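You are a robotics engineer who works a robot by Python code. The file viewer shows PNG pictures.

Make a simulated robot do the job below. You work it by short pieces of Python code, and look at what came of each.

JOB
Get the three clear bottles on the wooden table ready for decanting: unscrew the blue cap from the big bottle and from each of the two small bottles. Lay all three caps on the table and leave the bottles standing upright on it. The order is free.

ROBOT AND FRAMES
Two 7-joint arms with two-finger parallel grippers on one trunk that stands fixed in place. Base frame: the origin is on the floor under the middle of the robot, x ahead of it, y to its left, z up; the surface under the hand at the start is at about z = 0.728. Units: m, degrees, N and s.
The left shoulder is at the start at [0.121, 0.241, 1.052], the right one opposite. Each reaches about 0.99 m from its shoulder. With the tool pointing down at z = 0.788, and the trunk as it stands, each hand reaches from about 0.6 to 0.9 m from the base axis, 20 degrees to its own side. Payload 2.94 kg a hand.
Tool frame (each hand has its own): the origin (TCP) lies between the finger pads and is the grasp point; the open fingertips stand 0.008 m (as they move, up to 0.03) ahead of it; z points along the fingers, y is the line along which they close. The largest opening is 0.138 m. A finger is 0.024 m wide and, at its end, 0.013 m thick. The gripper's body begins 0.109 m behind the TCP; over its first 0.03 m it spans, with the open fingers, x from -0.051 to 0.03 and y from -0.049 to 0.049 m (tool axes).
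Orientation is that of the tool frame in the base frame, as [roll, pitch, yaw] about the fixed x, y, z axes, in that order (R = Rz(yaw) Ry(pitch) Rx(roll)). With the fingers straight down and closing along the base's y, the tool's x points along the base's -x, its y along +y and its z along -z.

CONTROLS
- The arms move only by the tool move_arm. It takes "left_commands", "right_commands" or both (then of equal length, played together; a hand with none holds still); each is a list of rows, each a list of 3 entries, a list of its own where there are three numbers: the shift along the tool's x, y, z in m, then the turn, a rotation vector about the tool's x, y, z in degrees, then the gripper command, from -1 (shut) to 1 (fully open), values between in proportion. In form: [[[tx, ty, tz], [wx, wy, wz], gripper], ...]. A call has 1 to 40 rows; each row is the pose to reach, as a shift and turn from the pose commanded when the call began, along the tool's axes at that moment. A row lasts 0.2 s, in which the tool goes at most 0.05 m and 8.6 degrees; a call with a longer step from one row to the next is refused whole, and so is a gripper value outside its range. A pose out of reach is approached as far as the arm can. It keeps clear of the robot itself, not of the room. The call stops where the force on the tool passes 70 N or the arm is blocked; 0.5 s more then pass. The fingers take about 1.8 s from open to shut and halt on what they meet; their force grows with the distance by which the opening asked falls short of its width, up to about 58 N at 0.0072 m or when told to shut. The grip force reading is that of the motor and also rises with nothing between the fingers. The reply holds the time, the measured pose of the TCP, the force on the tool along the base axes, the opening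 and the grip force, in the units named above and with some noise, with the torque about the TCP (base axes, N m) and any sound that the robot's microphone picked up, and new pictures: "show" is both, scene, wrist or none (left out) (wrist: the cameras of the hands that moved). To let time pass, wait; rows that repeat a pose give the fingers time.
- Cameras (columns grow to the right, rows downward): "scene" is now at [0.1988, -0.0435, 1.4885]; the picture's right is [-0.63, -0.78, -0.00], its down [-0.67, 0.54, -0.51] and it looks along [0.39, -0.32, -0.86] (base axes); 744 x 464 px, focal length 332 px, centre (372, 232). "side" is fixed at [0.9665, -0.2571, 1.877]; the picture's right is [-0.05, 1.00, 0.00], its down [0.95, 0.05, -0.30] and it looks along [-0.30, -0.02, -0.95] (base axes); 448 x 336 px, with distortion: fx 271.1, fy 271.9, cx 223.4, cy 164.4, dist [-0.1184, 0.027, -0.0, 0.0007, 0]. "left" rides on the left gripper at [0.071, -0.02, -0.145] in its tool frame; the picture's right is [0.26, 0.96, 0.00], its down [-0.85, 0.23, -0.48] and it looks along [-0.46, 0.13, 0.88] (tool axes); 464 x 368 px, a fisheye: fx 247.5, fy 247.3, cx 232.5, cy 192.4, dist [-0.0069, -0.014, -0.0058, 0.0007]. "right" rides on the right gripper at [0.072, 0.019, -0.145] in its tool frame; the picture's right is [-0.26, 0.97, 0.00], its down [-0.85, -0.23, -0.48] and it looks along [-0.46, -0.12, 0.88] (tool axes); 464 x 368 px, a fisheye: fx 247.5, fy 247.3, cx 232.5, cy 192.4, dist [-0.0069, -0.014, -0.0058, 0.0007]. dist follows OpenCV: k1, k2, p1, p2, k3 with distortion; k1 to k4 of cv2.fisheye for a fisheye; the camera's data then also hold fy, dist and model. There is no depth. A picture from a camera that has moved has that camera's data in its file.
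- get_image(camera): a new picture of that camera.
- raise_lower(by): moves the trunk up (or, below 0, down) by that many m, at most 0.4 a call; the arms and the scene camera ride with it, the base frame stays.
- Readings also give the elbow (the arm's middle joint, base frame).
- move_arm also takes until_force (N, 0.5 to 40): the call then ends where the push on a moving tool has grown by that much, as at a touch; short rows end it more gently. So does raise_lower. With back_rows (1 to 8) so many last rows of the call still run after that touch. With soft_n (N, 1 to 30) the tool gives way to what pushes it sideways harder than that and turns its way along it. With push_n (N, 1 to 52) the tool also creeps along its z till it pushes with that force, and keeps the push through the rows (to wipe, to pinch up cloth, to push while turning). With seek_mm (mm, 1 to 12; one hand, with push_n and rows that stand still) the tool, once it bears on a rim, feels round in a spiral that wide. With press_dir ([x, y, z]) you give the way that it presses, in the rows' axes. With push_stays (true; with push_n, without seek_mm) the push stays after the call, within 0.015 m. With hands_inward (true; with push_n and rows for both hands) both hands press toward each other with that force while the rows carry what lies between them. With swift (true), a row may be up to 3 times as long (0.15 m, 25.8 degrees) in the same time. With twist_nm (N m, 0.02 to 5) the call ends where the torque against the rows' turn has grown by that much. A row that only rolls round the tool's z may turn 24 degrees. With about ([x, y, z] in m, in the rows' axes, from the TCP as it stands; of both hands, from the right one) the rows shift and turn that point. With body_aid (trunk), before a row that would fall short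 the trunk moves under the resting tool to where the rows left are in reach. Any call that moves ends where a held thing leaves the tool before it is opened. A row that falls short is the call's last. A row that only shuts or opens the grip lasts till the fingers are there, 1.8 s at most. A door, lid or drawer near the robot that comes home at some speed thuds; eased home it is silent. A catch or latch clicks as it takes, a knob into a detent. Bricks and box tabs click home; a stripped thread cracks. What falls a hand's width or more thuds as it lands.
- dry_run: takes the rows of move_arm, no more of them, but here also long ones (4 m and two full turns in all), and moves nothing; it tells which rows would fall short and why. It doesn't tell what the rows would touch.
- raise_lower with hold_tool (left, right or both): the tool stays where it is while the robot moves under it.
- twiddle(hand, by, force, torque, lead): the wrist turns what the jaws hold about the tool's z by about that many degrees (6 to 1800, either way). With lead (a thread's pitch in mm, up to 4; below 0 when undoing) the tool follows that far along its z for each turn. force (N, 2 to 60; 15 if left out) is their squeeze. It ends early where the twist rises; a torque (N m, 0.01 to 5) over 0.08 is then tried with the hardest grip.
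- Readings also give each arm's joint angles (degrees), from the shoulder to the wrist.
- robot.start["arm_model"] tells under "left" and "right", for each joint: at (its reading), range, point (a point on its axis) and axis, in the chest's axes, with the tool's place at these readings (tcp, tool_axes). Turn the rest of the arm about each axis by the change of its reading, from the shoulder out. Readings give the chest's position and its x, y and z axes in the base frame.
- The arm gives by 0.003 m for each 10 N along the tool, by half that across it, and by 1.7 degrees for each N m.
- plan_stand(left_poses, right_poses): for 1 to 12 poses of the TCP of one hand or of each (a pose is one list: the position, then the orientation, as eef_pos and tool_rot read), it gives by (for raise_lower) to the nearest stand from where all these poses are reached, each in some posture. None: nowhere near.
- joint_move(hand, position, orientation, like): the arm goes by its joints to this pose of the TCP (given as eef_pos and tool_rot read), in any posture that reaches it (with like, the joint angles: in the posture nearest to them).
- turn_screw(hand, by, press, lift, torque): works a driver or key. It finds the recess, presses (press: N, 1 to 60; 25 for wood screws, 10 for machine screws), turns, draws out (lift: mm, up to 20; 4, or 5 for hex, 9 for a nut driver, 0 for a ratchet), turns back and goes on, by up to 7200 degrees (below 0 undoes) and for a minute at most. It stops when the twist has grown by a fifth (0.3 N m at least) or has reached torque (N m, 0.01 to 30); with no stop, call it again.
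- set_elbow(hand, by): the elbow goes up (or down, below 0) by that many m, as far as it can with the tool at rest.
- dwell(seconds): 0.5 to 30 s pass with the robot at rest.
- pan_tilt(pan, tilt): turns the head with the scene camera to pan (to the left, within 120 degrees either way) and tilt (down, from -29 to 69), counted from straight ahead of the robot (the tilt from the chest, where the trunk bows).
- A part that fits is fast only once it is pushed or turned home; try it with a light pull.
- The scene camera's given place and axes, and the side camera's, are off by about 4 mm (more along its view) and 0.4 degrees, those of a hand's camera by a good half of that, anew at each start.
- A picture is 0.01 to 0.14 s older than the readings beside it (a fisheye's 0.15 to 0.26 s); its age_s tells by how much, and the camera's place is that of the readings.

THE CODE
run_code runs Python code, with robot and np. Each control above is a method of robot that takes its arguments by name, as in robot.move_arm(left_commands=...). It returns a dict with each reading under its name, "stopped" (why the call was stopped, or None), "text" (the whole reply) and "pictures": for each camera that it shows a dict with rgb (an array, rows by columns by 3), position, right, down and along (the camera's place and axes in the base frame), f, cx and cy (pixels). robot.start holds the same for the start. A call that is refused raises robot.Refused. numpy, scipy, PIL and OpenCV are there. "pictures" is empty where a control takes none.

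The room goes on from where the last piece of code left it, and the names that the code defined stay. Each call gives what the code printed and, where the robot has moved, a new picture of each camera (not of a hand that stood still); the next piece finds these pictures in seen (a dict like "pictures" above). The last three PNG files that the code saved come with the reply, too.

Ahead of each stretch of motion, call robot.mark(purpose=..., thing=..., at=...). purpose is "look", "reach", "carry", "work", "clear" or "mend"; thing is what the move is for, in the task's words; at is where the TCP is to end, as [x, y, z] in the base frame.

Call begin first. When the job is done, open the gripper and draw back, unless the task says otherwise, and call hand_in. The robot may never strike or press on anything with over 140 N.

Request:
begin()

```text
The code runs in /workdir/runs/start0.
t: 0.0
left_eef_pos: [0.5059, -0.0634, 1.0009]
left_tool_rot: [179.9, 0.0, -180.0]
left_ft_force: [-0.5, 0.0, 0.3]
left_torque: [-0.01, 0.0, 0.0]
left_gripper_width: 0.1381
left_grip_force: 0.0
left_joint angles: [105.1, 29.5, -45.6, 107.4, 105.2, -115.0, 104.9]
left_elbow: [0.4938, 0.2595, 1.1069]
right_eef_pos: [0.4573, -0.5635, 1.0865]
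right_tool_rot: [180.0, 0.0, 180.0]
right_ft_force: [-0.9, -0.1, -0.2]
right_torque: [-0.01, -0.02, 0.02]
right_gripper_width: 0.1381
right_grip_force: 0.0
right_joint angles: [45.4, 116.6, -6.1, 99.2, 121.1, -111.3, 19.7]
right_elbow: [0.1292, -0.582, 1.2024]
trunk travel left (down, up): [-0.205, 0.529]
chest position: [0.0764, -0.0017, 1.034]
chest axes: [[0.9776, 0.0001, -0.2106], [0.0, 1.0, 0.0004], [0.2106, -0.0004, 0.9776]]
head pan, tilt: [-39.2, 59.4]
at 0 s; pictures: scene, right, left, side
```

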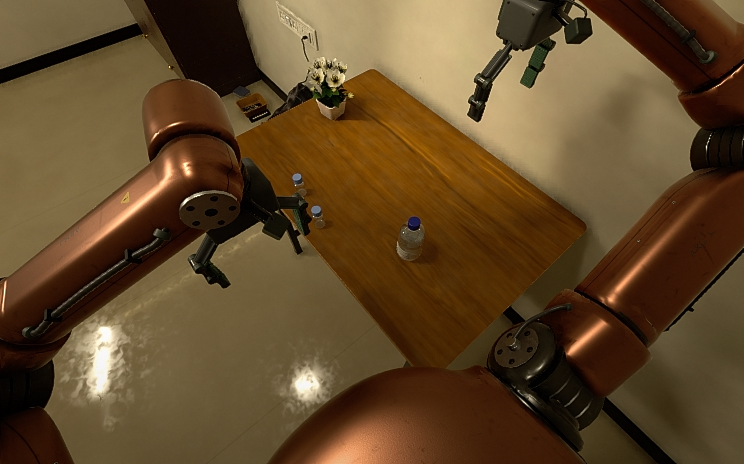

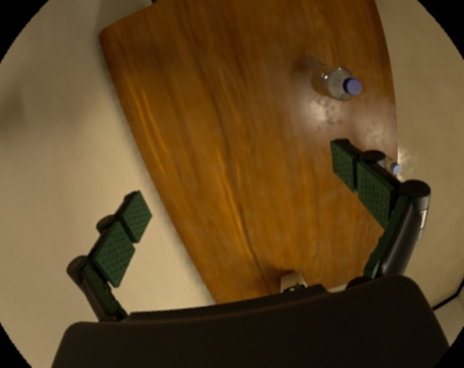

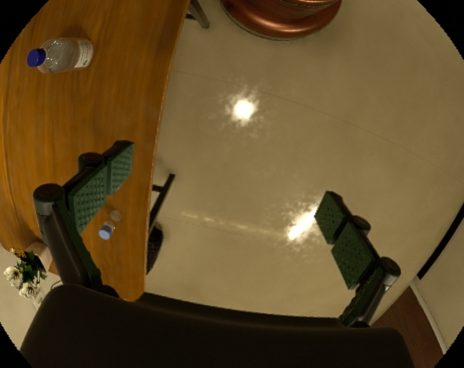

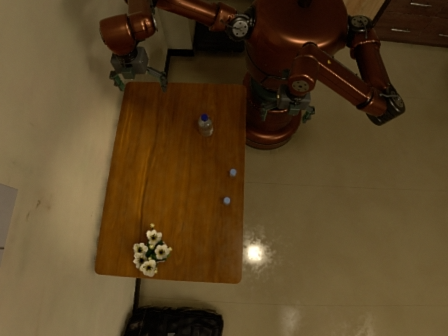

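```python
import cv2, json
from PIL import Image
from scipy.spatial.transform import Rotation as Rot
print(robot.start.keys())
print(json.dumps(robot.start['arm_model'],default=lambda o:np.array(o).tolist()))
P=robot.start['pictures']
for k,v in P.items():
    print(k,{a:(b if a!='rgb' else b.shape) for a,b in v.items()})
def crop(p,x0,y0,x1,y1,s,name):
    im=p['rgb'] if isinstance(p,dict) else p
    c=cv2.resize(np.ascontiguousarray(im[y0:y1,x0:x1]),None,fx=s,fy=s,interpolation=cv2.INTER_CUBIC)
    Image.fromarray(c).save(name)
crop(P['scene'],270,150,450,280,6,'a.png')
crop(P['side'],170,90,270,220,7,'b.png')
crop(P['left'],0,20,160,260,4,'c.png')
```

```text
dict_keys(['stopped', 'text', 't', 'left_eef_pos', 'left_tool_rot', 'left_ft_force', 'left_torque', 'left_gripper_width', 'left_grip_force', 'left_joint angles', 'left_elbow', 'right_eef_pos', 'right_tool_rot', 'right_ft_force', 'right_torque', 'right_gripper_width', 'right_grip_force', 'right_joint angles', 'right_elbow', 'trunk travel left (down, up)', 'chest position', 'chest axes', 'head pan, tilt', 'pictures', 'arm_model'])
{"left": {"at": [105.12, 29.46, -45.57, 107.38, 105.24, -114.98, 104.89], "range": [[-66.0, 170.0], [-23.0, 147.0], [-147.0, 147.0], [2.0, 144.0], [-164.0, 164.0], [-115.0, 115.0], [-172.0, 172.0]], "point": [[0.0196, 0.1753, 0.0], [0.0407, 0.2412, 0.0263], [0.1466, 0.2555, 0.0608], [0.3927, 0.2612, 0.1563], [0.3859, 0.1598, 0.2103], [0.3733, -0.0628, 0.3092], [0.3849, -0.0628, 0.2555]], "axis": [[0.0, -0.9555, -0.2952], [-0.2613, -0.2849, 0.9223], [-0.9432, -0.1278, -0.3067], [0.3302, -0.4615, -0.8234], [0.3165, 0.876, -0.3641], [-0.9448, 0.2568, -0.2036], [-0.2106, 0.0004, 0.9776]], "slides": [false, false, false, false, false, false, false], "tcp": [0.4275, -0.0629, 0.058], "tool_axes":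 [[-0.9776, -0.0002, -0.2106], [-0.0001, 1.0, -0.0004], [0.2106, -0.0004, -0.9776]]}, "right": {"at": [45.39, 116.6, -6.1, 99.21, 121.07, -111.26, 19.69], "range": [[-66.0, 170.0], [-23.0, 147.0], [-147.0, 147.0], [2.0, 144.0], [-164.0, 164.0], [-115.0, 115.0], [-172.0, 172.0]], "point": [[0.0196, -0.1745, 0.0002], [0.0351, -0.2466, 0.0064], [0.022, -0.3486, 0.0515], [0.016, -0.5812, 0.1761], [0.1026, -0.574, 0.2514], [0.3078, -0.5619, 0.3828], [0.3194, -0.5619, 0.329]], "axis": [[-0.0002, -0.9552, 0.2959], [-0.702, -0.2106, -0.6803], [-0.1166, -0.9084, 0.4015], [-0.624, 0.3815, 0.682], [0.7814, 0.3142, 0.5392], [0.3294, -0.9415, 0.0713], [0.2106, -0.0003, -0.9776]], "slides": [false, false, false, false, false, false, false], "tcp": [0.362, -0.562, 0.1315], "tool_axes": [[-0.9776, -0.0001, -0.2106], [0.0, 1.0, -0.0004], [0.2106, -0.0003, -0.9776]]}}
scene {'position': array([ 0.1988, -0.0435,  1.4885]), 'right': array([-6.319e-01, -7.750e-01, -1.000e-04]), 'down': array([-0.6672,  0.5441, -0.5087]), 'along': array([ 0.3943, -0.3214, -0.861 ]), 'f': 331.9, 'cx': 372.0, 'cy': 232.0, 'age_s': 0.106, 'rgb': (464, 744, 3)}
right {'position': array([ 0.3857, -0.5437,  1.2327]), 'right': array([2.616e-01, 9.652e-01, 2.000e-04]), 'down': array([ 0.8494, -0.2303,  0.4749]), 'along': array([ 0.4584, -0.124 , -0.88  ]), 'f': 247.5, 'cx': 232.5, 'cy': 192.4, 'fy': 247.3, 'dist': array([-0.0069, -0.014 , -0.0058,  0.0007]), 'model': 'fisheye', 'age_s': 0.166, 'rgb': (368, 464, 3)}
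left {'position': array([ 0.4359, -0.0817,  1.1457]), 'right': array([-0.263 ,  0.9648,  0.0013]), 'down': array([0.8487, 0.2307, 0.476 ]), 'along': array([ 0.4589,  0.1262, -0.8795]), 'f': 247.5, 'cx': 232.5, 'cy': 192.4, 'fy': 247.3, 'dist': array([-0.0069, -0.014 , -0.0058,  0.0007]), 'model': 'fisheye', 'age_s': 0.197, 'rgb': (368, 464, 3)}
side {'position': array([ 0.9665, -0.2571,  1.877 ]), 'right': array([-0.0507,  0.9987,  0.    ]), 'down': array([ 0.9522,  0.0483, -0.3017]), 'along': array([-0.3013, -0.0153, -0.9534]), 'f': 271.1, 'cx': 223.4, 'cy': 164.4, 'fy': 271.9, 'dist': array([-0.1184,  0.027 , -0.    ,  0.0007,  0.    ]), 'model': 'radial', 'age_s': 0.115, 'rgb': (336, 448, 3)}
at 0 s; pictures: a.png, b.png, c.png
```

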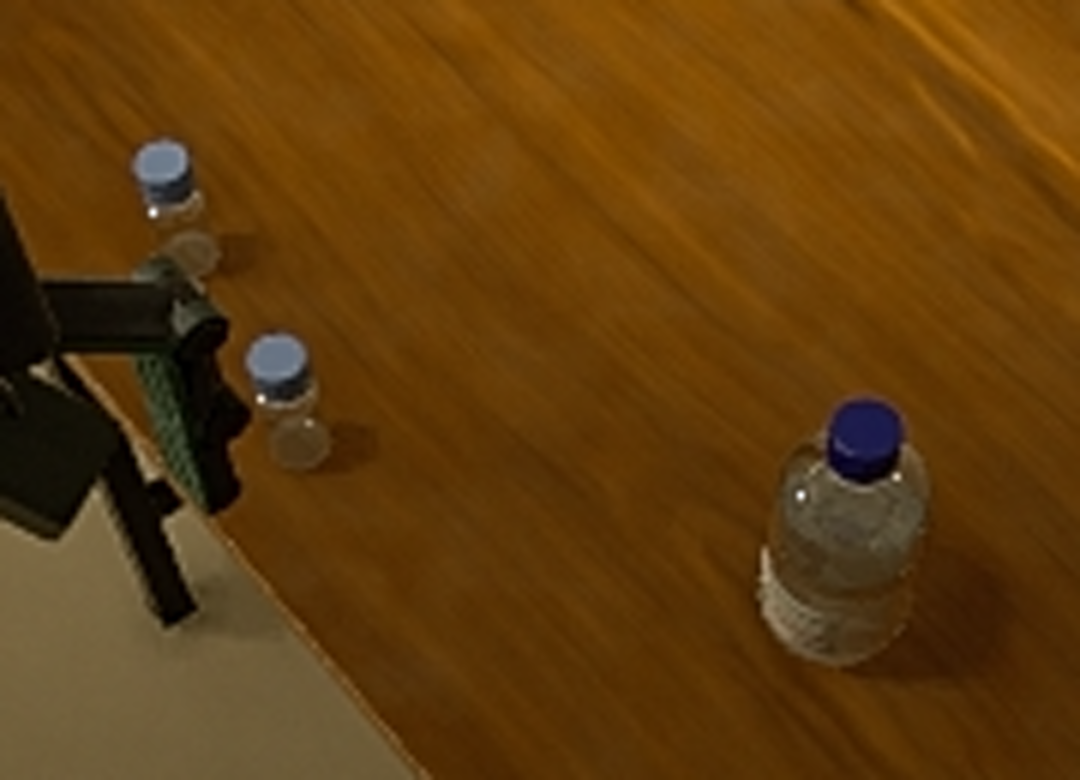

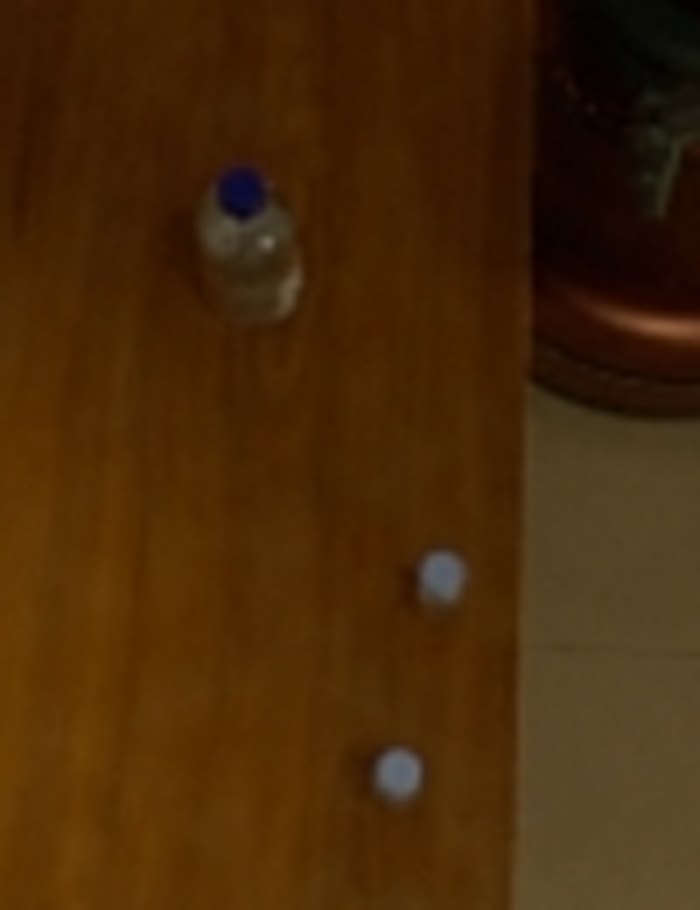

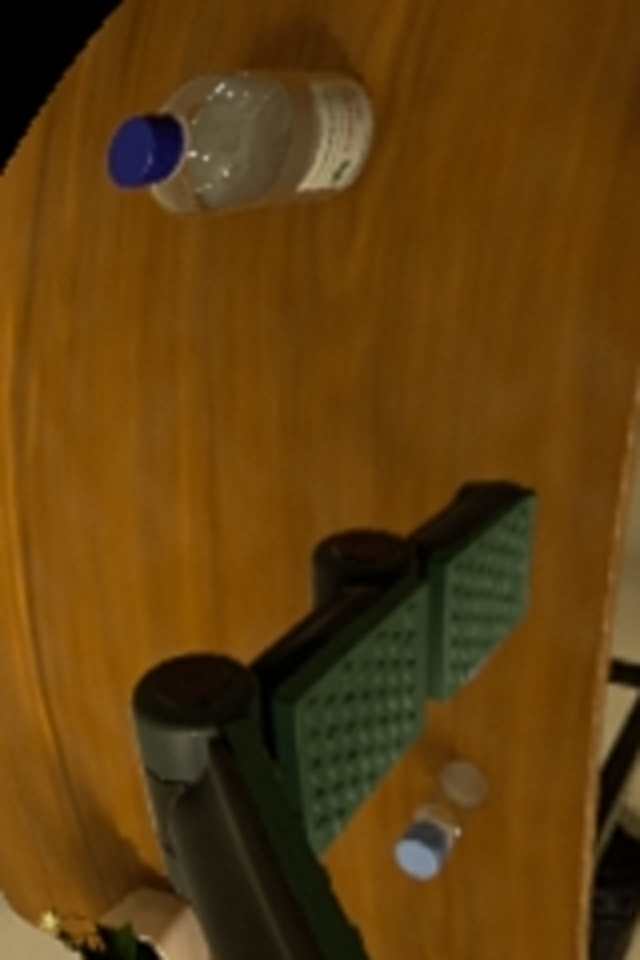

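```python
def KD(p):
    K=np.array([[p['f'],0,p['cx']],[0,p.get('fy',p['f']),p['cy']],[0,0,1.]])
    return K,np.array(p.get('dist',np.zeros(5)),float)
def ray(p,u,v):
    K,D=KD(p); pt=np.array([[[u,v]]],float)
    if p.get('model')=='fisheye': n=cv2.fisheye.undistortPoints(pt,K,D)[0,0]
    else: n=cv2.undistortPoints(pt,K,D)[0,0]
    d=n[0]*p['right']+n[1]*p['down']+p['along']
    return np.array(p['position']),d/np.linalg.norm(d)
def proj(p,X):
    X=np.atleast_2d(np.array(X,float))-p['position']
    c=np.stack([X@p['right'],X@p['down'],X@p['along']],1)
    K,D=KD(p)
    if p.get('model')=='fisheye':
        r=np.hypot(c[:,0],c[:,1])+1e-12; th=np.arctan2(r,c[:,2])
        td=th*(1+D[0]*th**2+D[1]*th**4+D[2]*th**6+D[3]*th**8)
        return np.stack([K[0,0]*td*c[:,0]/r+K[0,2],K[1,1]*td*c[:,1]/r+K[1,2]],1)
    return cv2.projectPoints(c,np.zeros(3),np.zeros(3),K,D)[0][:,0]
def tri(obs):
    A=np.zeros((3,3));b=np.zeros(3)
    for p,u,v in obs:
        o,d=ray(p,u,v);M=np.eye(3)-np.outer(d,d);A+=M;b+=M@o
    X=np.linalg.solve(A,b)
    return X.round(4),[(proj(p,X)[0]-[u,v]).round(1) for p,u,v in obs]
def onz(p,u,v,z):
    o,d=ray(p,u,v);return (o+d*(z-o[2])/d[2]).round(4)
def uc(x,y,x0,y0,s): return (x0+(x+.5)/s-.5,y0+(y+.5)/s-.5)
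S,D_,L,Rr=P['scene'],P['side'],P['left'],P['right']
print('big',tri([(S,*uc(866,428,270,150,6)),(D_,*uc(241,187,170,90,7)),(L,*uc(130,153,0,20,4)),(Rr,354,87)]))
print('s1',tri([(S,*uc(277,358,270,150,6)),(D_,*uc(442,573,170,90,7)),(Rr,396.5,169)]))
print('s2',tri([(S,*uc(162,161,270,150,6)),(D_,*uc(398,772,170,90,7)),(L,*uc(416,858,0,20,4))]))
print('s2 base',tri([(S,*uc(191,254,270,150,6)),(L,*uc(464,784,0,20,4))]))
print('s1 base',onz(S,*uc(299,442,270,150,6),0.73))
for c in [(127,83),(247,85),(242,283),(95,273),(150,255)]: print(c,onz(D_,*c,0.728))
for c in [(373,68),(588,226),(300,225),(400,352),(331,112)]: print(c,onz(S,*c,0.728))
print(tri([(S,588,226),(D_,126.5,83),(Rr,99,33)]))
crop(P['right'],290,40,430,200,6,'c.png')
crop(P['scene'],0,0,744,464,2,'a.png')
crop(P['side'],0,0,448,336,3,'b.png')
```

```text
big (array([ 0.446 , -0.3643,  0.87  ]), [array([-0. , -0.2]), array([-0.1,  0.4]), array([ 0.1, -1.8]), array([0.6, 0.5])])
s1 (array([ 0.6536, -0.2336,  0.7979]), [array([0.6, 0.7]), array([ 0.2, -0.1]), array([0.1, 1. ])])
s2 (array([ 0.7744, -0.2538,  0.7999]), [array([0.4, 0.2]), array([0.2, 0.1]), array([-0.2,  0.2])])
s2 base (array([ 0.7752, -0.254 ,  0.7317]), [array([0.1, 0.1]), array([0. , 0.1])])
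s1 base [ 0.657  -0.2341  0.73  ]
(127, 83) [ 0.1982 -0.7844  0.728 ]
(247, 85) [ 0.1863 -0.1796  0.728 ]
(242, 283) [ 1.0935 -0.1766  0.728 ]
(95, 273) [ 1.0968 -0.7798  0.728 ]
(150, 255) [ 1.007  -0.5568  0.728 ]
(373, 68) [ 1.0996 -0.7827  0.728 ]
(588, 226) [ 0.1944 -0.7895  0.728 ]
(300, 225) [ 0.6867 -0.1909  0.728 ]
(400, 352) [ 0.2714 -0.1818  0.728 ]
(331, 112) [ 1.0003 -0.5179  0.728 ]
(array([ 0.1961, -0.7902,  0.7252]), [array([-1.,  0.]), array([-0.3, -0.1]), array([-0.1, -0.8])])
at 0 s; pictures: c.png, a.png, b.png
```

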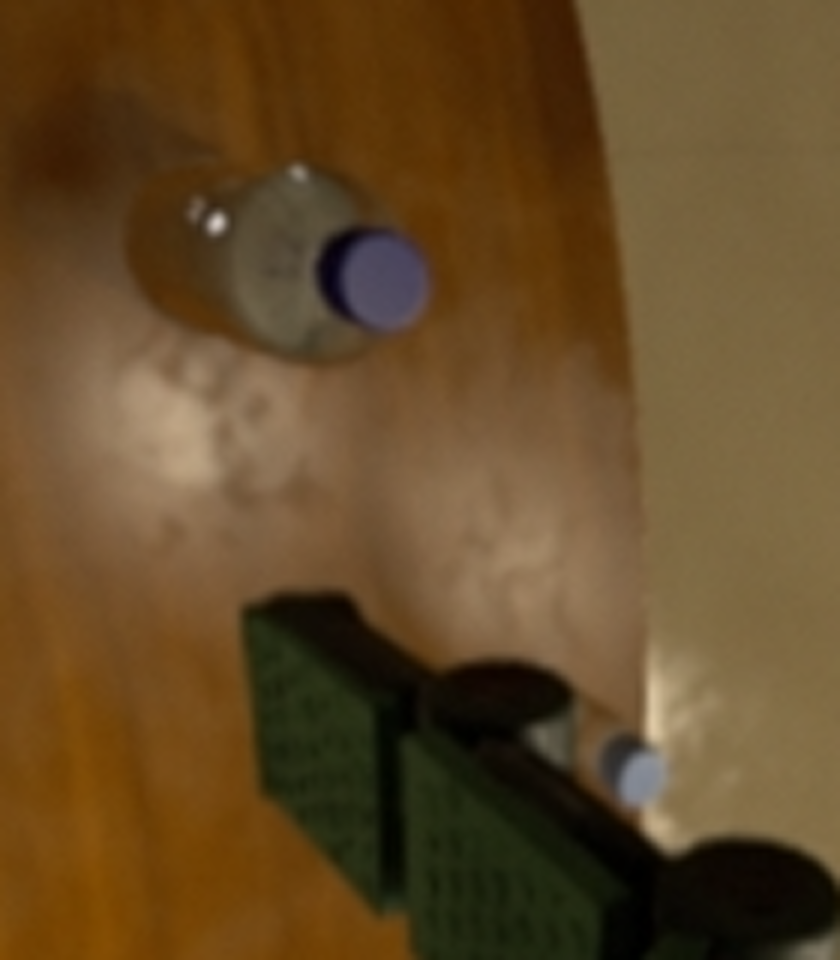

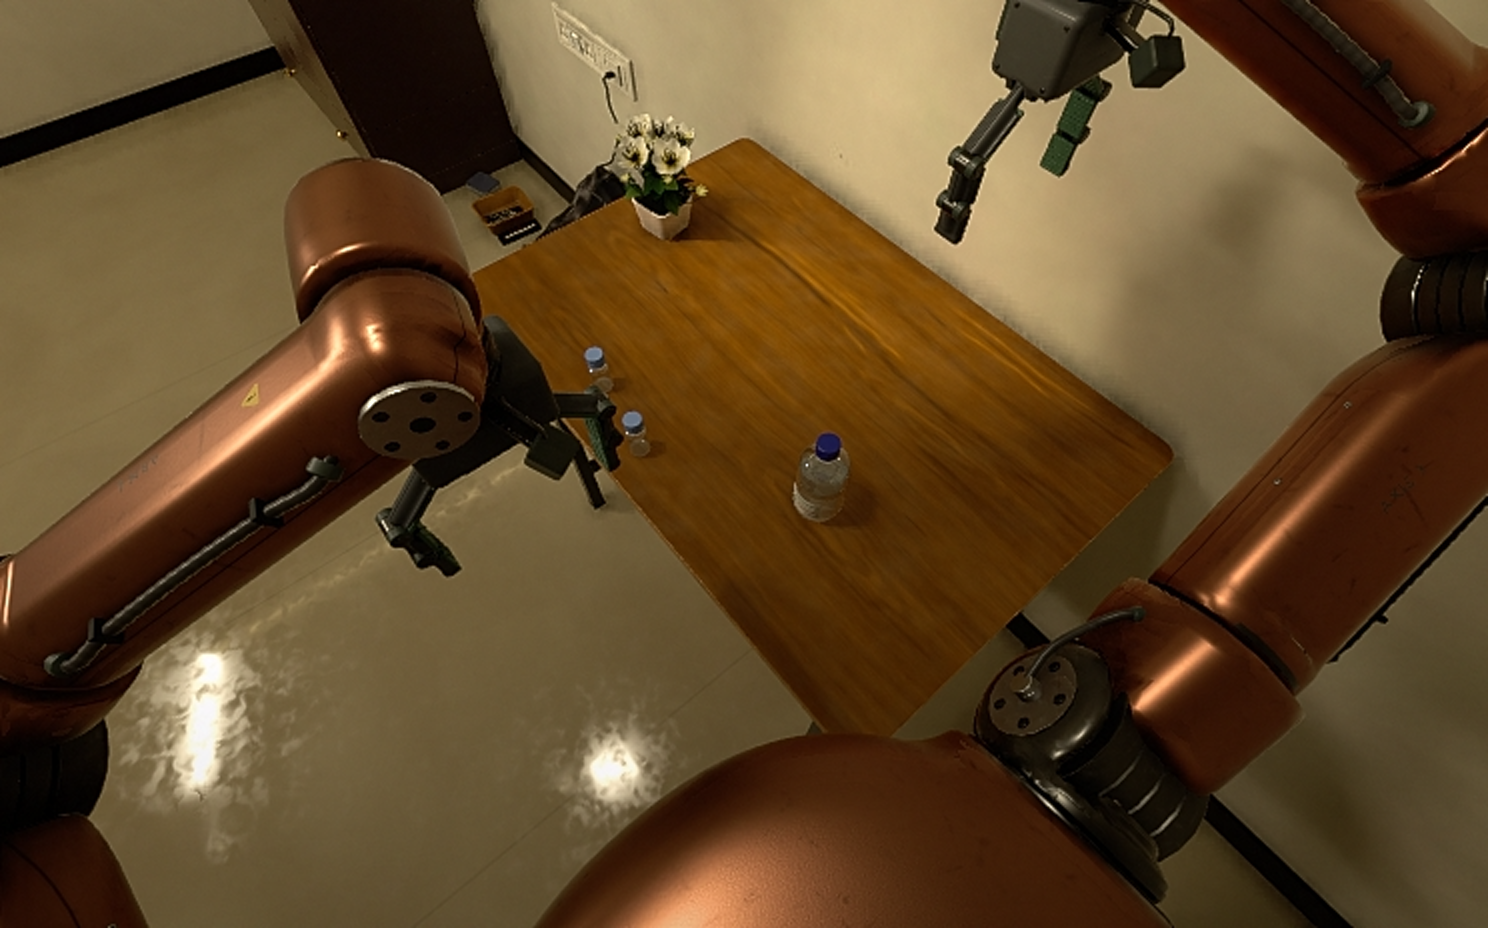

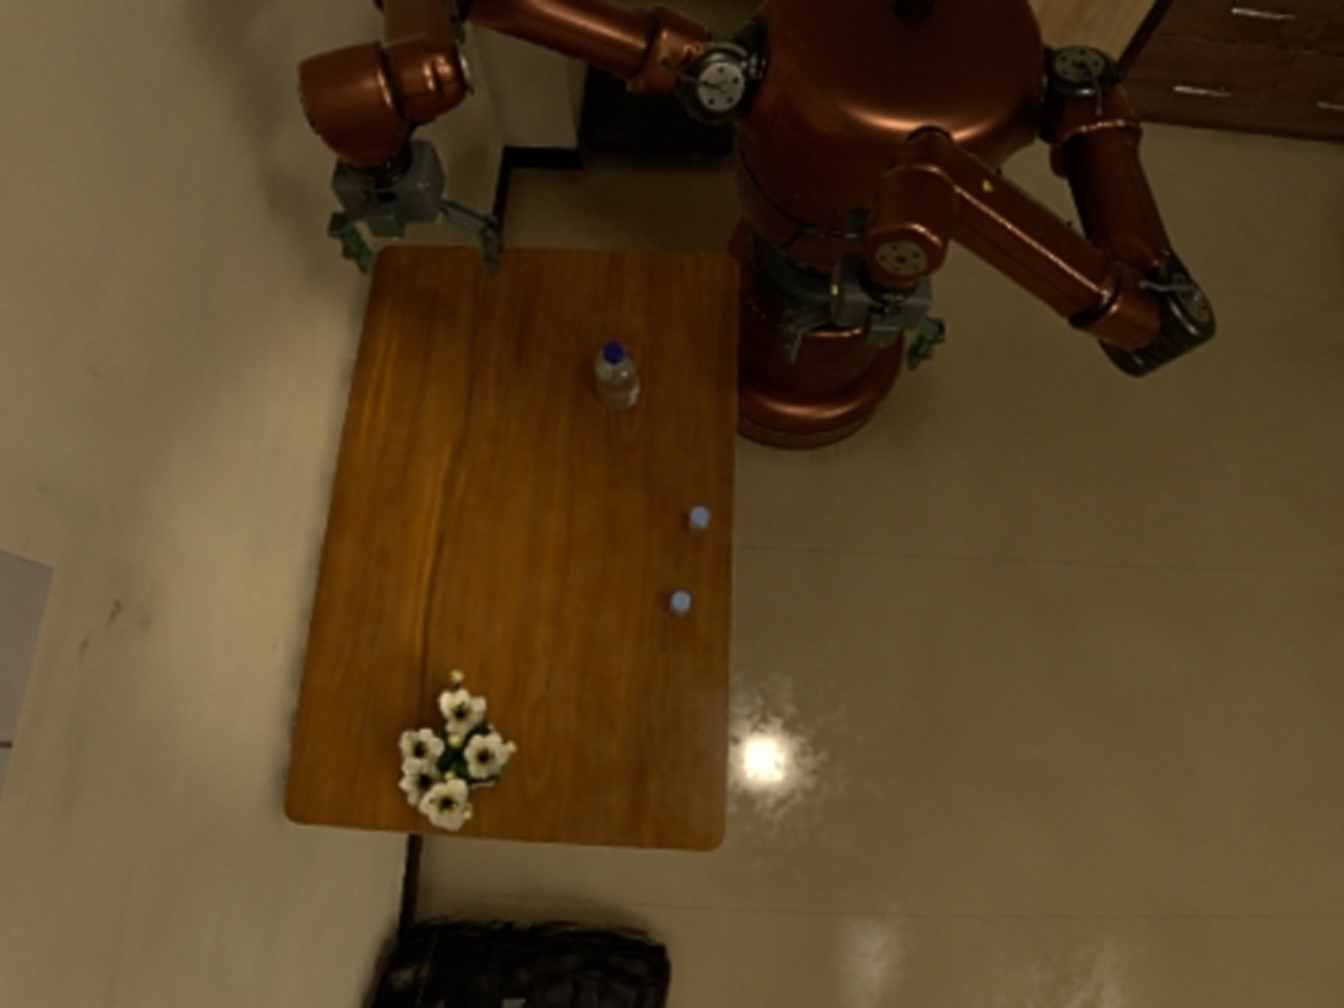

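```python
from scipy.optimize import least_squares
from scipy.spatial.transform import Slerp
from scipy.interpolate import CubicSpline, PchipInterpolator
np.set_printoptions(suppress=True,precision=4,linewidth=160)
AM=robot.start['arm_model']; st=robot.start
Cp=np.array(st['chest position']); Ca=np.array(st['chest axes']).T
def fk(h,q):
    m=AM[h]; R=np.eye(3); t=np.zeros(3); pts=[]
    for i in range(7):
        p=np.array(m['point'][i]); a=np.array(m['axis'][i]); a=a/np.linalg.norm(a)
        pts.append(Cp+Ca@(R@p+t))
        Ri=Rot.from_rotvec(a*np.radians(q[i]-m['at'][i])).as_matrix()
        t=R@(p-Ri@p)+t; R=R@Ri
    return Cp+Ca@(R@np.array(m['tcp'])+t), Ca@R@np.array(m['tool_axes']).T, np.array(pts)
def RE(e): return Rot.from_euler('xyz',e,degrees=True).as_matrix()
def ER(R): return Rot.from_matrix(R).as_euler('xyz',degrees=True)
def ik(h,p,R,q0):
    rg=np.array(AM[h]['range']); q0=np.clip(q0,rg[:,0]+.01,rg[:,1]-.01)
    def f(q):
        a,b,_=fk(h,q); return np.r_[(a-p)*1000,np.degrees(Rot.from_matrix(b@R.T).as_rotvec())*3,(q-q0)*0.01]
    s=least_squares(f,q0,bounds=(rg[:,0],rg[:,1])); return s.x,np.linalg.norm(s.fun[:6])
def Rside(az,tilt):
    a,t=np.radians([az,tilt]); z=np.array([np.cos(a)*np.cos(t),np.sin(a)*np.cos(t),-np.sin(t)])
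    x=np.array([np.cos(a)*np.sin(t),np.sin(a)*np.sin(t),np.cos(t)]); return np.stack([x,np.cross(z,x),z],1)
def Rdown(yaw): return RE([180,0,yaw])
for h in ['left','right']:
    a,b,pts=fk(h,st[h+'_joint angles']); print(a,ER(b)); print(pts)
BIG=np.array([0.446,-0.364]);S1=np.array([0.655,-0.234]);S2=np.array([0.775,-0.254])
for az in [-60,-75,-90]:
    q=np.array(st['left_joint angles'])
    for b,z in [(BIG,.785),(S1,.755),(S2,.755)]:
        q,e=ik('left',np.r_[b,z],Rside(az,15),q); print(az,q.round(0),round(e,2),fk('left',q)[2][[3,5]].round(3).tolist())
for yaw in [180,90,30]:
    q=np.array(st['right_joint angles'])
    for b,z in [(BIG,.885),(S1,.815),(S2,.815)]:
        q,e=ik('right',np.r_[b,z],Rdown(yaw),q); print(yaw,q.round(0),round(e,2),fk('right',q)[2][[3,5]].round(3).tolist())
import inspect
print([a for a in dir(robot) if not a.startswith('_')])
```

```text
[ 0.5069 -0.0642  1.0004] [ 179.9574    0.0379 -179.9322]
[[ 0.0956  0.1736  1.0299]
 [ 0.1217  0.2395  1.0512]
 [ 0.2325  0.2539  1.0626]
 [ 0.4932  0.2598  1.1041]
 [ 0.498   0.1583  1.1583]
 [ 0.5066 -0.0644  1.2574]
 [ 0.5067 -0.0643  1.2025]]
[ 0.4578 -0.5637  1.0861] [ 179.9784   -0.0337 -179.9985]
[[ 0.0956 -0.1762  1.03  ]
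 [ 0.1121 -0.2483  1.0328]
 [ 0.1088 -0.3503  1.0796]
 [ 0.1291 -0.583   1.2026]
 [ 0.2296 -0.5758  1.258 ]
 [ 0.4579 -0.5638  1.3432]
 [ 0.4579 -0.5637  1.2882]]
-60 [ 11. -23. -58. 105.  -8. -48. 172.] 3.21 [[0.096, 0.074, 0.696], [0.324, -0.146, 0.849]]
-60 [ 36.  -3. -34.  99.  26. -45. 167.] 0.0 [[0.267, 0.184, 0.696], [0.531, -0.019, 0.822]]
-60 [ 55.  -2. -30.  74.  43. -35. 159.] 0.0 [[0.364, 0.166, 0.765], [0.651, -0.039, 0.822]]
-75 [ 21. -19. -50. 108.  17. -56. 160.] 0.01 [[0.157, 0.097, 0.689], [0.382, -0.124, 0.852]]
-75 [ 42.  -2. -25.  95.  53. -55. 144.] 0.0 [[0.301, 0.185, 0.714], [0.591, 0.006, 0.822]]
-75 [ 62.  -3. -16.  63.  68. -51. 128.] 0.0 [[0.393, 0.151, 0.8], [0.711, -0.014, 0.822]]
-90 [ 35. -10. -45. 105.  43. -58. 154.] 0.01 [[0.244, 0.136, 0.698], [0.446, -0.116, 0.852]]
-90 [ 51.   1. -20.  83.  74. -65. 128.] 0.0 [[0.353, 0.194, 0.749], [0.655, 0.014, 0.822]]
-90 [ 82.  -3.  -7.  26.  89. -65.  97.] 0.05 [[0.452, 0.121, 0.914], [0.775, -0.006, 0.822]]
180 [ 42. 101. -11. 139. 111. -92.  58.] 0.0 [[0.184, -0.607, 1.117], [0.446, -0.364, 1.142]]
180 [  73.   57.  -44.  107.   84. -106.   61.] 0.0 [[0.408, -0.478, 0.98], [0.655, -0.234, 1.072]]
180 [  83.   47.  -50.   74.   78. -103.   41.] 0.0 [[0.457, -0.406, 1.002], [0.775, -0.254, 1.072]]
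90 [  8. 147.   2. 135. 135. -51. 124.] 0.01 [[0.162, -0.452, 1.34], [0.446, -0.364, 1.142]]
90 [-66. 147.  79. 104. 105. -67. 145.] 21.24 [[0.354, -0.472, 1.167], [0.625, -0.257, 1.074]]
90 [-66. 147.  74.  94. 103. -53. 137.] 73.74 [[0.354, -0.473, 1.165], [0.66, -0.313, 1.07]]
30 [  8. 147.  -1. 131. 143. -52. 172.] 18.88 [[0.162, -0.454, 1.339], [0.453, -0.391, 1.142]]
30 [-56. 147.  62.  95. 131. -57. 172.] 64.75 [[0.343, -0.465, 1.2], [0.645, -0.33, 1.065]]
30 [-66. 147.  73.  86. 120. -52. 172.] 87.0 [[0.354, -0.473, 1.164], [0.679, -0.36, 1.066]]
['Refused', 'start']
at 0 s; pictures: none, as the robot has not moved
```

```python
cur={h:dict(p=np.array(st[h+'_eef_pos']),R=RE(st[h+'_tool_rot']),g=1.0) for h in ['left','right']}
def G(w): return float(np.clip(w/0.138*2-1,-1,1))
def dense(h,wps,N=400):
    # wps: list of (p,R or None,g or None); smooth path from cur
    ps=[cur[h]['p']];Rs=[cur[h]['R']];gs=[cur[h]['g']]
    for p,R,g in wps: ps.append(np.array(p,float));Rs.append(R);gs.append(g)
    ps=np.array(ps); d=np.r_[0,np.cumsum(np.linalg.norm(np.diff(ps,axis=0),axis=1)+1e-4)]; d/=d[-1]
    if Rs[-1] is None: Rs[-1]=[r for r in Rs if r is not None][-1]
    if gs[-1] is None: gs[-1]=[r for r in gs if r is not None][-1]
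    u=np.linspace(0,1,N)
    pp=PchipInterpolator(d,ps)(u)
    iR=[i for i,r in enumerate(Rs) if r is not None]; RR=Slerp(d[iR],Rot.from_matrix([Rs[i] for i in iR]))(u)
    ig=[i for i,r in enumerate(gs) if r is not None]; gg=np.interp(u,d[ig],[gs[i] for i in ig])
    return pp,RR,gg
def plan(left=None,right=None,v=0.03,w=7.0,nmin=2):
    out={};ds={};n=nmin
    for h,wps in [('left',left),('right',right)]:
        if wps is None: continue
        pp,RR,gg=dense(h,wps)
        c=np.maximum(np.linalg.norm(np.diff(pp,axis=0),axis=1)/v,np.degrees((RR[:-1].inv()*RR[1:]).magnitude())/w)+1e-6
        c=np.r_[0,np.cumsum(c)]; ds[h]=(pp,RR,gg,c); n=max(n,int(np.ceil(c[-1]+1.4)))
    wt=np.ones(n); wt[0]=wt[-1]=0.45
    if n>4: wt[1]=wt[-2]=0.85
    s=np.cumsum(wt)/wt.sum()
    for h,(pp,RR,gg,c) in ds.items():
        idx=np.clip(np.round(np.interp(s*c[-1],c,np.arange(len(c)))).astype(int),0,len(c)-1)
        out[h]=[(pp[i],RR[int(i)].as_matrix(),gg[i]) for i in idx]
    return out
def rows(h,poses):
    p0,R0=cur[h]['p'],cur[h]['R']
    return [[(R0.T@(p-p0)).round(5).tolist(),np.degrees(Rot.from_matrix(R0.T@R).as_rotvec()).round(3).tolist(),float(round(g,4))] for p,R,g in poses]
def dry(pl):
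    r=robot.dry_run(**{h+'_commands':rows(h,ps) for h,ps in pl.items()}); print(r['text']); return r
def go(pl,**kw):
    global last
    r=robot.move_arm(**{h+'_commands':rows(h,ps) for h,ps in pl.items()},**kw); last=r
    for h,ps in pl.items():
        if r['stopped'] is None: cur[h]=dict(p=ps[-1][0].copy(),R=ps[-1][1].copy(),g=ps[-1][2])
        else: cur[h]=dict(p=np.array(r[h+'_eef_pos']),R=RE(r[h+'_tool_rot']),g=ps[-1][2])
    print(r['text']); return r
def sim(h,poses,q):
    q=np.array(q,float); rg=np.array(AM[h]['range'])
    for p,R,g in poses:
        for it in range(15):
            def f(q):
                a,b,_=fk(h,q); return np.r_[(a-p),Rot.from_matrix(b@R.T).as_rotvec()*0.3]
            e=f(q); J=np.stack([(f(q+np.eye(7)[i]*.01)-e)/.01 for i in range(7)],1)
            q=np.clip(q-0.5*np.linalg.pinv(J)@e,rg[:,0],rg[:,1])
        print(p.round(3),q.round(0),fk(h,q)[2][3].round(3),round(np.linalg.norm(e),4))
    return q
def overlay(p,circs,box,s):
    x0,y0,x1,y1=box
    c=cv2.resize(np.ascontiguousarray(p['rgb'][y0:y1,x0:x1]),None,fx=s,fy=s,interpolation=cv2.INTER_CUBIC)
    c=(255*(c/255.)**0.7).astype(np.uint8)
    a=np.linspace(0,2*np.pi,40)
    for (x,y,z,r) in circs:
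        uv=proj(p,np.stack([x+r*np.cos(a),y+r*np.sin(a),z+0*a],1))
        for u,v in uv: cv2.circle(c,(int((u-x0+.5)*s),int((v-y0+.5)*s)),1,(0,255,0),-1)
    return c
cb=[(*BIG,.870,.0145),(*BIG,.853,.0145),(*BIG,.82,.03),(*BIG,.732,.03)]
cs=[c for b in (S1,S2) for c in [(*b,.80,.0125),(*b,.782,.0125),(*b,.73,.014)]]
Image.fromarray(overlay(S,cb+cs,(280,160,440,270),8)).save('a.png')
Image.fromarray(np.hstack([overlay(L,cb,(20,20,100,90),9),overlay(L,cs,(80,190,140,260),9)])).save('b.png')
RL=Rside(-75,15); gl=np.r_[BIG,0.782]
pl=plan(left=[(gl-0.17*RL[:,2]+[0,0,0.03],None,None),(gl-0.08*RL[:,2],RL,G(0.11))],right=[(np.r_[BIG,0.95],Rdown(80),G(0.065))])
print(len(pl['left']))
r=dry(pl); print(r.keys())
sim('left',pl['left'],st['left_joint angles']);sim('right',pl['right'],st['right_joint angles'])
```

```text
19
every row is in reach
dict_keys(['stopped', 'text', 'every row is in reach', 'pictures'])
[ 0.499 -0.067  0.995] [ 104.   30.  -45.  109.  106. -113.  108.] [0.494 0.264 1.098] 0.0
[ 0.485 -0.076  0.984] [ 102.   30.  -44.  111.  106. -110.  113.] [0.495 0.27  1.084] 0.0
[ 0.471 -0.086  0.971] [  99.   30.  -44.  114.  106. -106.  120.] [0.495 0.278 1.066] 0.0
[ 0.457 -0.096  0.958] [  96.   31.  -43.  117.  105. -101.  126.] [0.495 0.287 1.047] 0.0
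[ 0.446 -0.107  0.946] [ 93.  31. -43. 120. 103. -97. 131.] [0.493 0.294 1.026] 0.0
[ 0.436 -0.119  0.934] [ 89.  31. -43. 123. 100. -92. 137.] [0.49  0.302 1.004] 0.0
[ 0.427 -0.131  0.921] [ 85.  31. -43. 126.  96. -88. 142.] [0.485 0.308 0.98 ] 0.0
[ 0.42  -0.142  0.91 ] [ 82.  31. -44. 128.  92. -84. 147.] [0.479 0.314 0.956] 0.0
[ 0.414 -0.155  0.898] [ 78.  30. -45. 131.  86. -80. 153.] [0.471 0.318 0.93 ] 0.0
[ 0.409 -0.168  0.887] [ 74.  29. -47. 133.  80. -76. 158.] [0.46  0.32  0.902] 0.0
[ 0.406 -0.181  0.876] [ 69.  28. -48. 134.  72. -73. 163.] [0.446 0.32  0.872] 0.0
[ 0.404 -0.194  0.865] [ 65.  26. -50. 135.  65. -70. 168.] [0.43  0.317 0.842] 0.0
[ 0.404 -0.208  0.854] [ 60.  23. -52. 135.  56. -68. 172.] [0.409 0.311 0.81 ] 0.0007
[ 0.405 -0.222  0.844] [ 52.  18. -52. 135.  47. -69. 172.] [0.37  0.289 0.762] 0.0063
[ 0.407 -0.236  0.834] [ 44.  12. -52. 133.  40. -69. 172.] [0.325 0.263 0.724] 0.0038
[ 0.411 -0.252  0.824] [ 37.   7. -52. 131.  32. -67. 172.] [0.279 0.239 0.696] 0.0017
[ 0.417 -0.268  0.815] [ 31.   2. -53. 128.  26. -64. 172.] [0.236 0.214 0.679] 0.0008
[ 0.423 -0.282  0.807] [ 26.  -2. -54. 125.  21. -60. 172.] [0.201 0.193 0.671] 0.0004
[ 0.426 -0.289  0.803] [ 24.  -4. -54. 123.  18. -58. 172.] [0.183 0.182 0.668] 0.0002
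[ 0.457 -0.558  1.083] [  46.  118.   -7.  100.  122. -110.   22.] [ 0.125 -0.581  1.208] 0.0
[ 0.456 -0.549  1.077] [  45.  119.   -9.  102.  123. -107.   28.] [ 0.12  -0.577  1.214] 0.0
[ 0.456 -0.538  1.069] [  45.  121.  -10.  105.  125. -105.   35.] [ 0.116 -0.574  1.221] 0.0
[ 0.455 -0.526  1.061] [  45.  122.  -10.  107.  126. -102.   41.] [ 0.112 -0.57   1.226] 0.0
[ 0.455 -0.515  1.053] [  44.  123.  -10.  109.  127. -100.   48.] [ 0.11  -0.567  1.231] 0.0
[ 0.454 -0.504  1.045] [ 43. 124. -10. 111. 128. -98.  55.] [ 0.108 -0.564  1.236] 0.0
[ 0.453 -0.492  1.038] [ 42. 125. -10. 113. 128. -96.  62.] [ 0.107 -0.561  1.24 ] 0.0
[ 0.453 -0.481  1.03 ] [ 40. 126.  -9. 115. 129. -94.  69.] [ 0.106 -0.558  1.245] 0.0
[ 0.452 -0.47   1.022] [ 39. 126.  -8. 117. 130. -92.  76.] [ 0.106 -0.555  1.249] 0.0
[ 0.451 -0.458  1.014] [ 37. 127.  -7. 119. 130. -89.  83.] [ 0.107 -0.551  1.254] 0.0
[ 0.451 -0.446  1.006] [ 35. 128.  -5. 121. 131. -87.  90.] [ 0.108 -0.547  1.26 ] 0.0
[ 0.45  -0.436  0.999] [ 33. 129.  -4. 122. 131. -85.  96.] [ 0.109 -0.543  1.265] 0.0
[ 0.449 -0.424  0.991] [ 31. 130.  -2. 124. 132. -83. 103.] [ 0.111 -0.537  1.272] 0.0
[ 0.449 -0.412  0.983] [ 28. 132.  -1. 126. 133. -80. 110.] [ 0.114 -0.531  1.279] 0.0
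[ 0.448 -0.401  0.976] [ 26. 133.   1. 127. 133. -77. 116.] [ 0.117 -0.524  1.287] 0.0
[ 0.447 -0.39   0.968] [ 23. 135.   2. 128. 134. -75. 122.] [ 0.12  -0.515  1.295] 0.0
[ 0.447 -0.378  0.96 ] [ 21. 137.   4. 129. 135. -72. 129.] [ 0.124 -0.505  1.304] 0.0
[ 0.446 -0.369  0.953] [ 19. 138.   5. 130. 136. -69. 134.] [ 0.128 -0.496  1.312] 0.0
[ 0.446 -0.364  0.95 ] [ 18. 139.   6. 131. 136. -68. 137.] [ 0.131 -0.491  1.316] 0.0
at 0 s; pictures: scene, side, a.png, b.png
```

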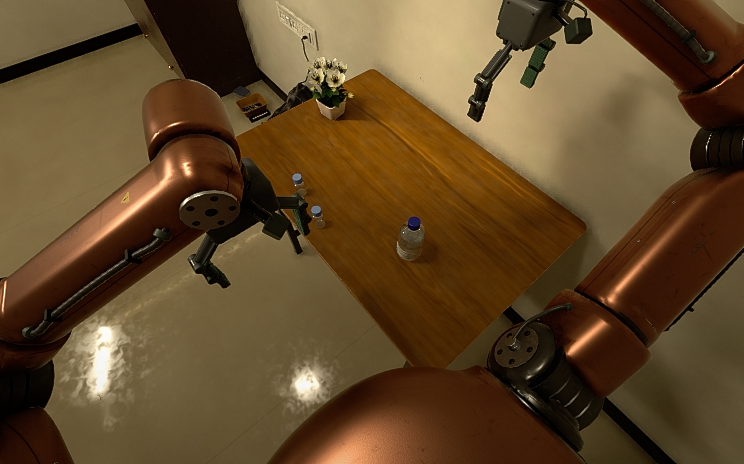

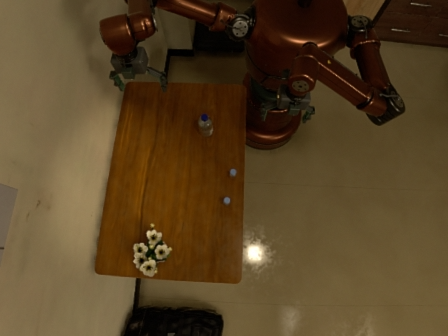

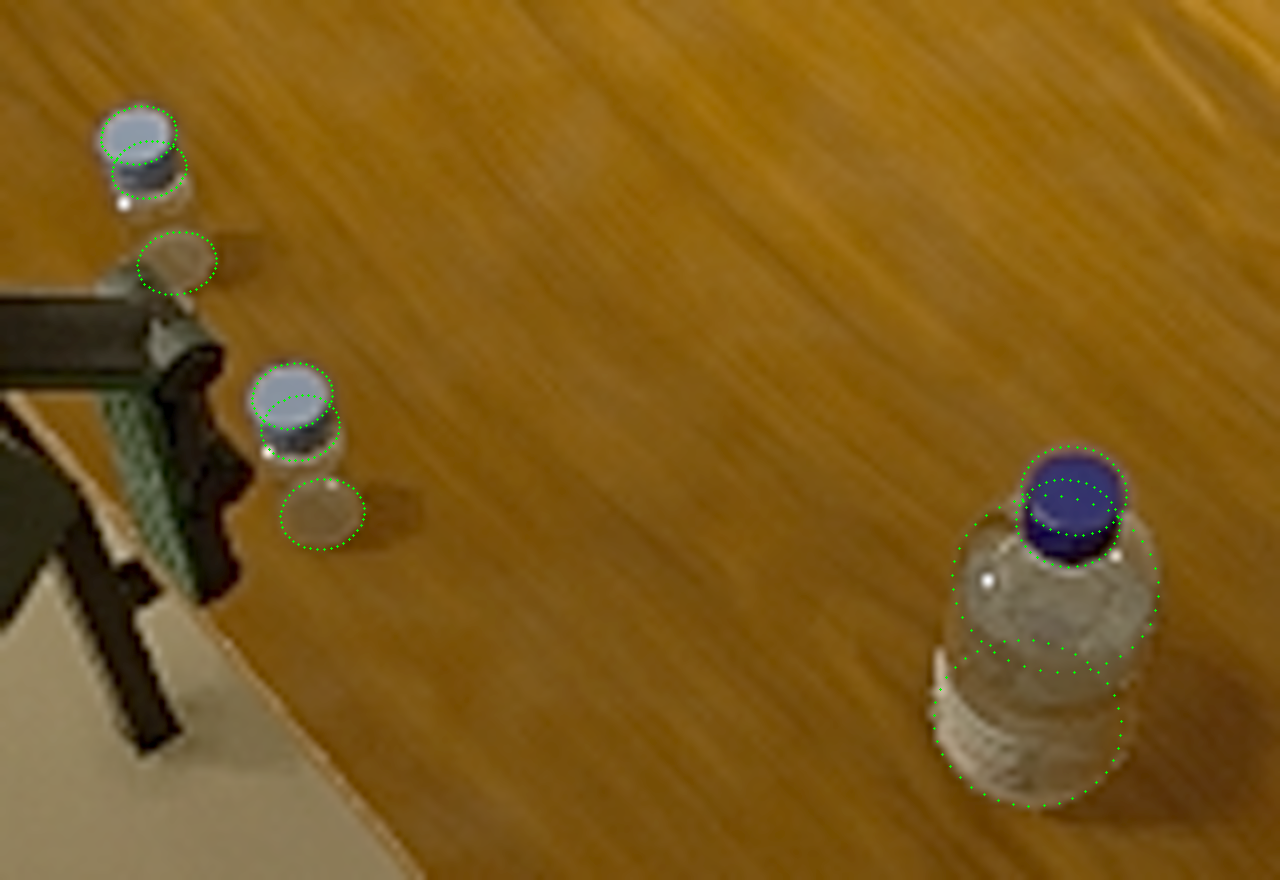

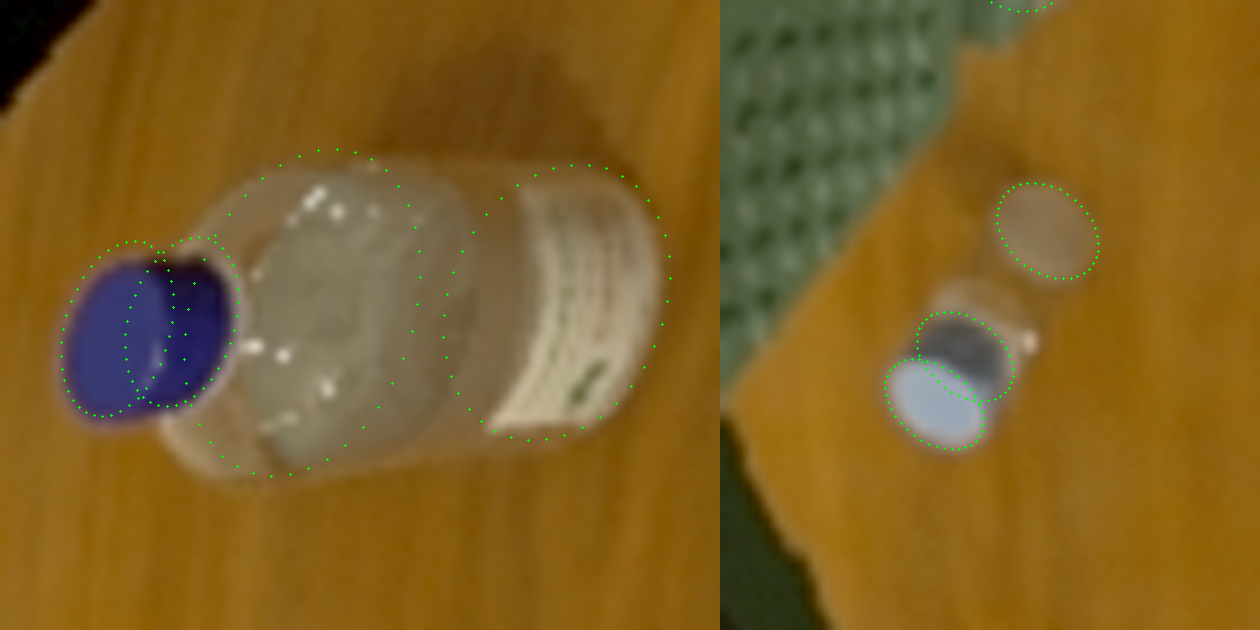

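```python
print(onz(D_,170,56,0),onz(D_,193,56,0),onz(D_,140,290,0))
BIG=np.array([0.447,-0.364])
RL=Rside(-92,15); gl=np.r_[BIG,0.785]
pl=plan(left=[(gl-0.17*RL[:,2]+[0,0,0.04],None,None),(gl-0.085*RL[:,2],RL,G(0.11))],right=[(np.r_[BIG,0.95],Rdown(75),G(0.065))])
print(len(pl['left']))
r=dry(pl)
sim('left',pl['left'],st['left_joint angles'])
for b,z,zz,az in [(BIG,.785,.885,-92),(S1,.757,.815,-75),(S2,.757,.815,-70)]:
    print(robot.plan_stand(left_poses=[[*b,z,*ER(Rside(az,15))]],right_poses=[[*b,zz,180,0,75]])['text'])
```

```text
[-0.5707 -0.7922  0.    ] [-0.577  -0.5947  0.    ] [ 1.2598 -0.7893  0.    ]
18
every row is in reach
[ 0.502 -0.069  0.995] [ 104.   29.  -45.  108.  106. -114.  107.] [0.494 0.262 1.098] 0.0
[ 0.496 -0.078  0.984] [ 102.   29.  -45.  108.  106. -111.  111.] [0.495 0.265 1.084] 0.0
[ 0.489 -0.09   0.972] [  99.   29.  -44.  109.  106. -107.  115.] [0.496 0.269 1.067] 0.0
[ 0.482 -0.102  0.959] [  97.   29.  -44.  110.  106. -103.  119.] [0.496 0.274 1.049] 0.0
[ 0.476 -0.114  0.947] [ 94.  29. -43. 111. 105. -99. 123.] [0.495 0.28  1.029] 0.0
[ 0.471 -0.126  0.935] [ 90.  29. -43. 112. 103. -95. 127.] [0.493 0.285 1.008] 0.0
[ 0.466 -0.139  0.923] [ 87.  29. -43. 114. 101. -91. 131.] [0.489 0.291 0.985] 0.0
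[ 0.462 -0.152  0.911] [ 84.  28. -43. 115.  99. -86. 135.] [0.484 0.296 0.962] 0.0
[ 0.458 -0.165  0.899] [ 80.  28. -43. 117.  96. -82. 138.] [0.477 0.3   0.938] 0.0
[ 0.455 -0.179  0.887] [ 76.  27. -44. 118.  93. -77. 142.] [0.467 0.304 0.913] 0.0
[ 0.453 -0.192  0.876] [ 72.  26. -44. 119.  89. -73. 146.] [0.457 0.306 0.887] 0.0
[ 0.452 -0.205  0.864] [ 68.  25. -45. 120.  84. -68. 149.] [0.444 0.306 0.862] 0.0
[ 0.452 -0.219  0.853] [ 64.  24. -46. 121.  79. -64. 153.] [0.429 0.305 0.836] 0.0
[ 0.451 -0.233  0.842] [ 60.  22. -47. 121.  74. -60. 157.] [0.411 0.3   0.809] 0.0
[ 0.45  -0.248  0.831] [ 56.  19. -49. 121.  68. -56. 160.] [0.39  0.293 0.783] 0.0
[ 0.45  -0.263  0.821] [ 51.  17. -50. 120.  61. -52. 164.] [0.365 0.283 0.757] 0.0
[ 0.45  -0.275  0.812] [ 47.  14. -51. 119.  56. -50. 166.] [0.341 0.271 0.736] 0.0
[ 0.45  -0.282  0.807] [ 45.  12. -51. 118.  53. -48. 167.] [0.327 0.264 0.725] 0.0
by: 0.0
by: 0.0
by: -0.2
at 0 s; pictures: scene, side
```

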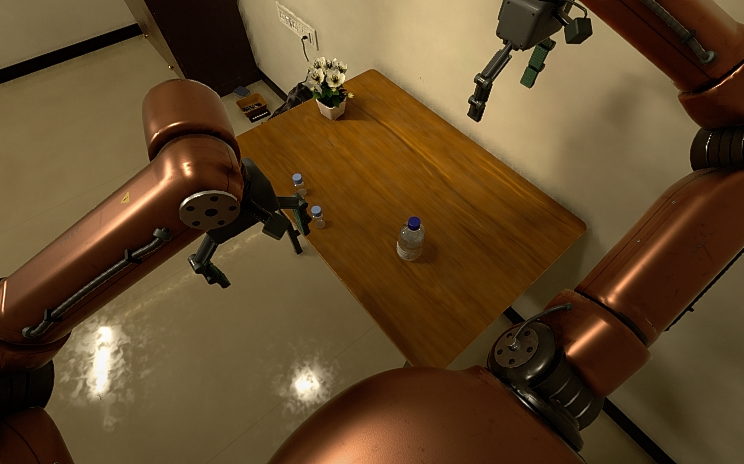

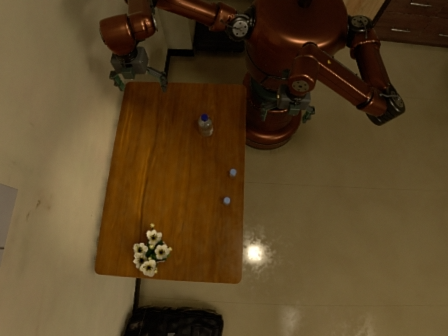

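```python
for az in [-80,-70,-60,-50]:
    print(az,[robot.plan_stand(left_poses=[[*S2,.757,*ER(Rside(az,t))]])['text'] for t in (10,15,20)])
for yaw in [45,75,120,180,-90]:
    print(yaw,robot.plan_stand(right_poses=[[*S2,.815,180,0,yaw]])['text'])
for az in [-80,-70,-60,-50]:
    print(az,[robot.plan_stand(left_poses=[[*S2,.757,*ER(Rside(az,15))]],right_poses=[[*S2,.815,180,0,yaw]])['text'] for yaw in (60,75,180,-90)])
```

```text
-80 ['by: -0.2', 'by: -0.2', 'by: -0.2']
-70 ['by: -0.2', 'by: -0.2', 'by: -0.2']
-60 ['by: -0.1', 'by: -0.1', 'by: -0.1']
-50 ['by: -0.1', 'by: -0.1', 'by: -0.1']
45 by: -0.2
75 by: -0.2
120 by: -0.2
180 by: -0.2
-90 by: -0.2
-80 ['by: -0.2', 'by: -0.2', 'by: -0.2', 'by: -0.2']
-70 ['by: -0.2', 'by: -0.2', 'by: -0.2', 'by: -0.2']
-60 ['by: -0.2', 'by: -0.2', 'by: -0.2', 'by: -0.2']
-50 ['by: -0.2', 'by: -0.2', 'by: -0.2', 'by: -0.2']
at 0 s; pictures: scene, side
```

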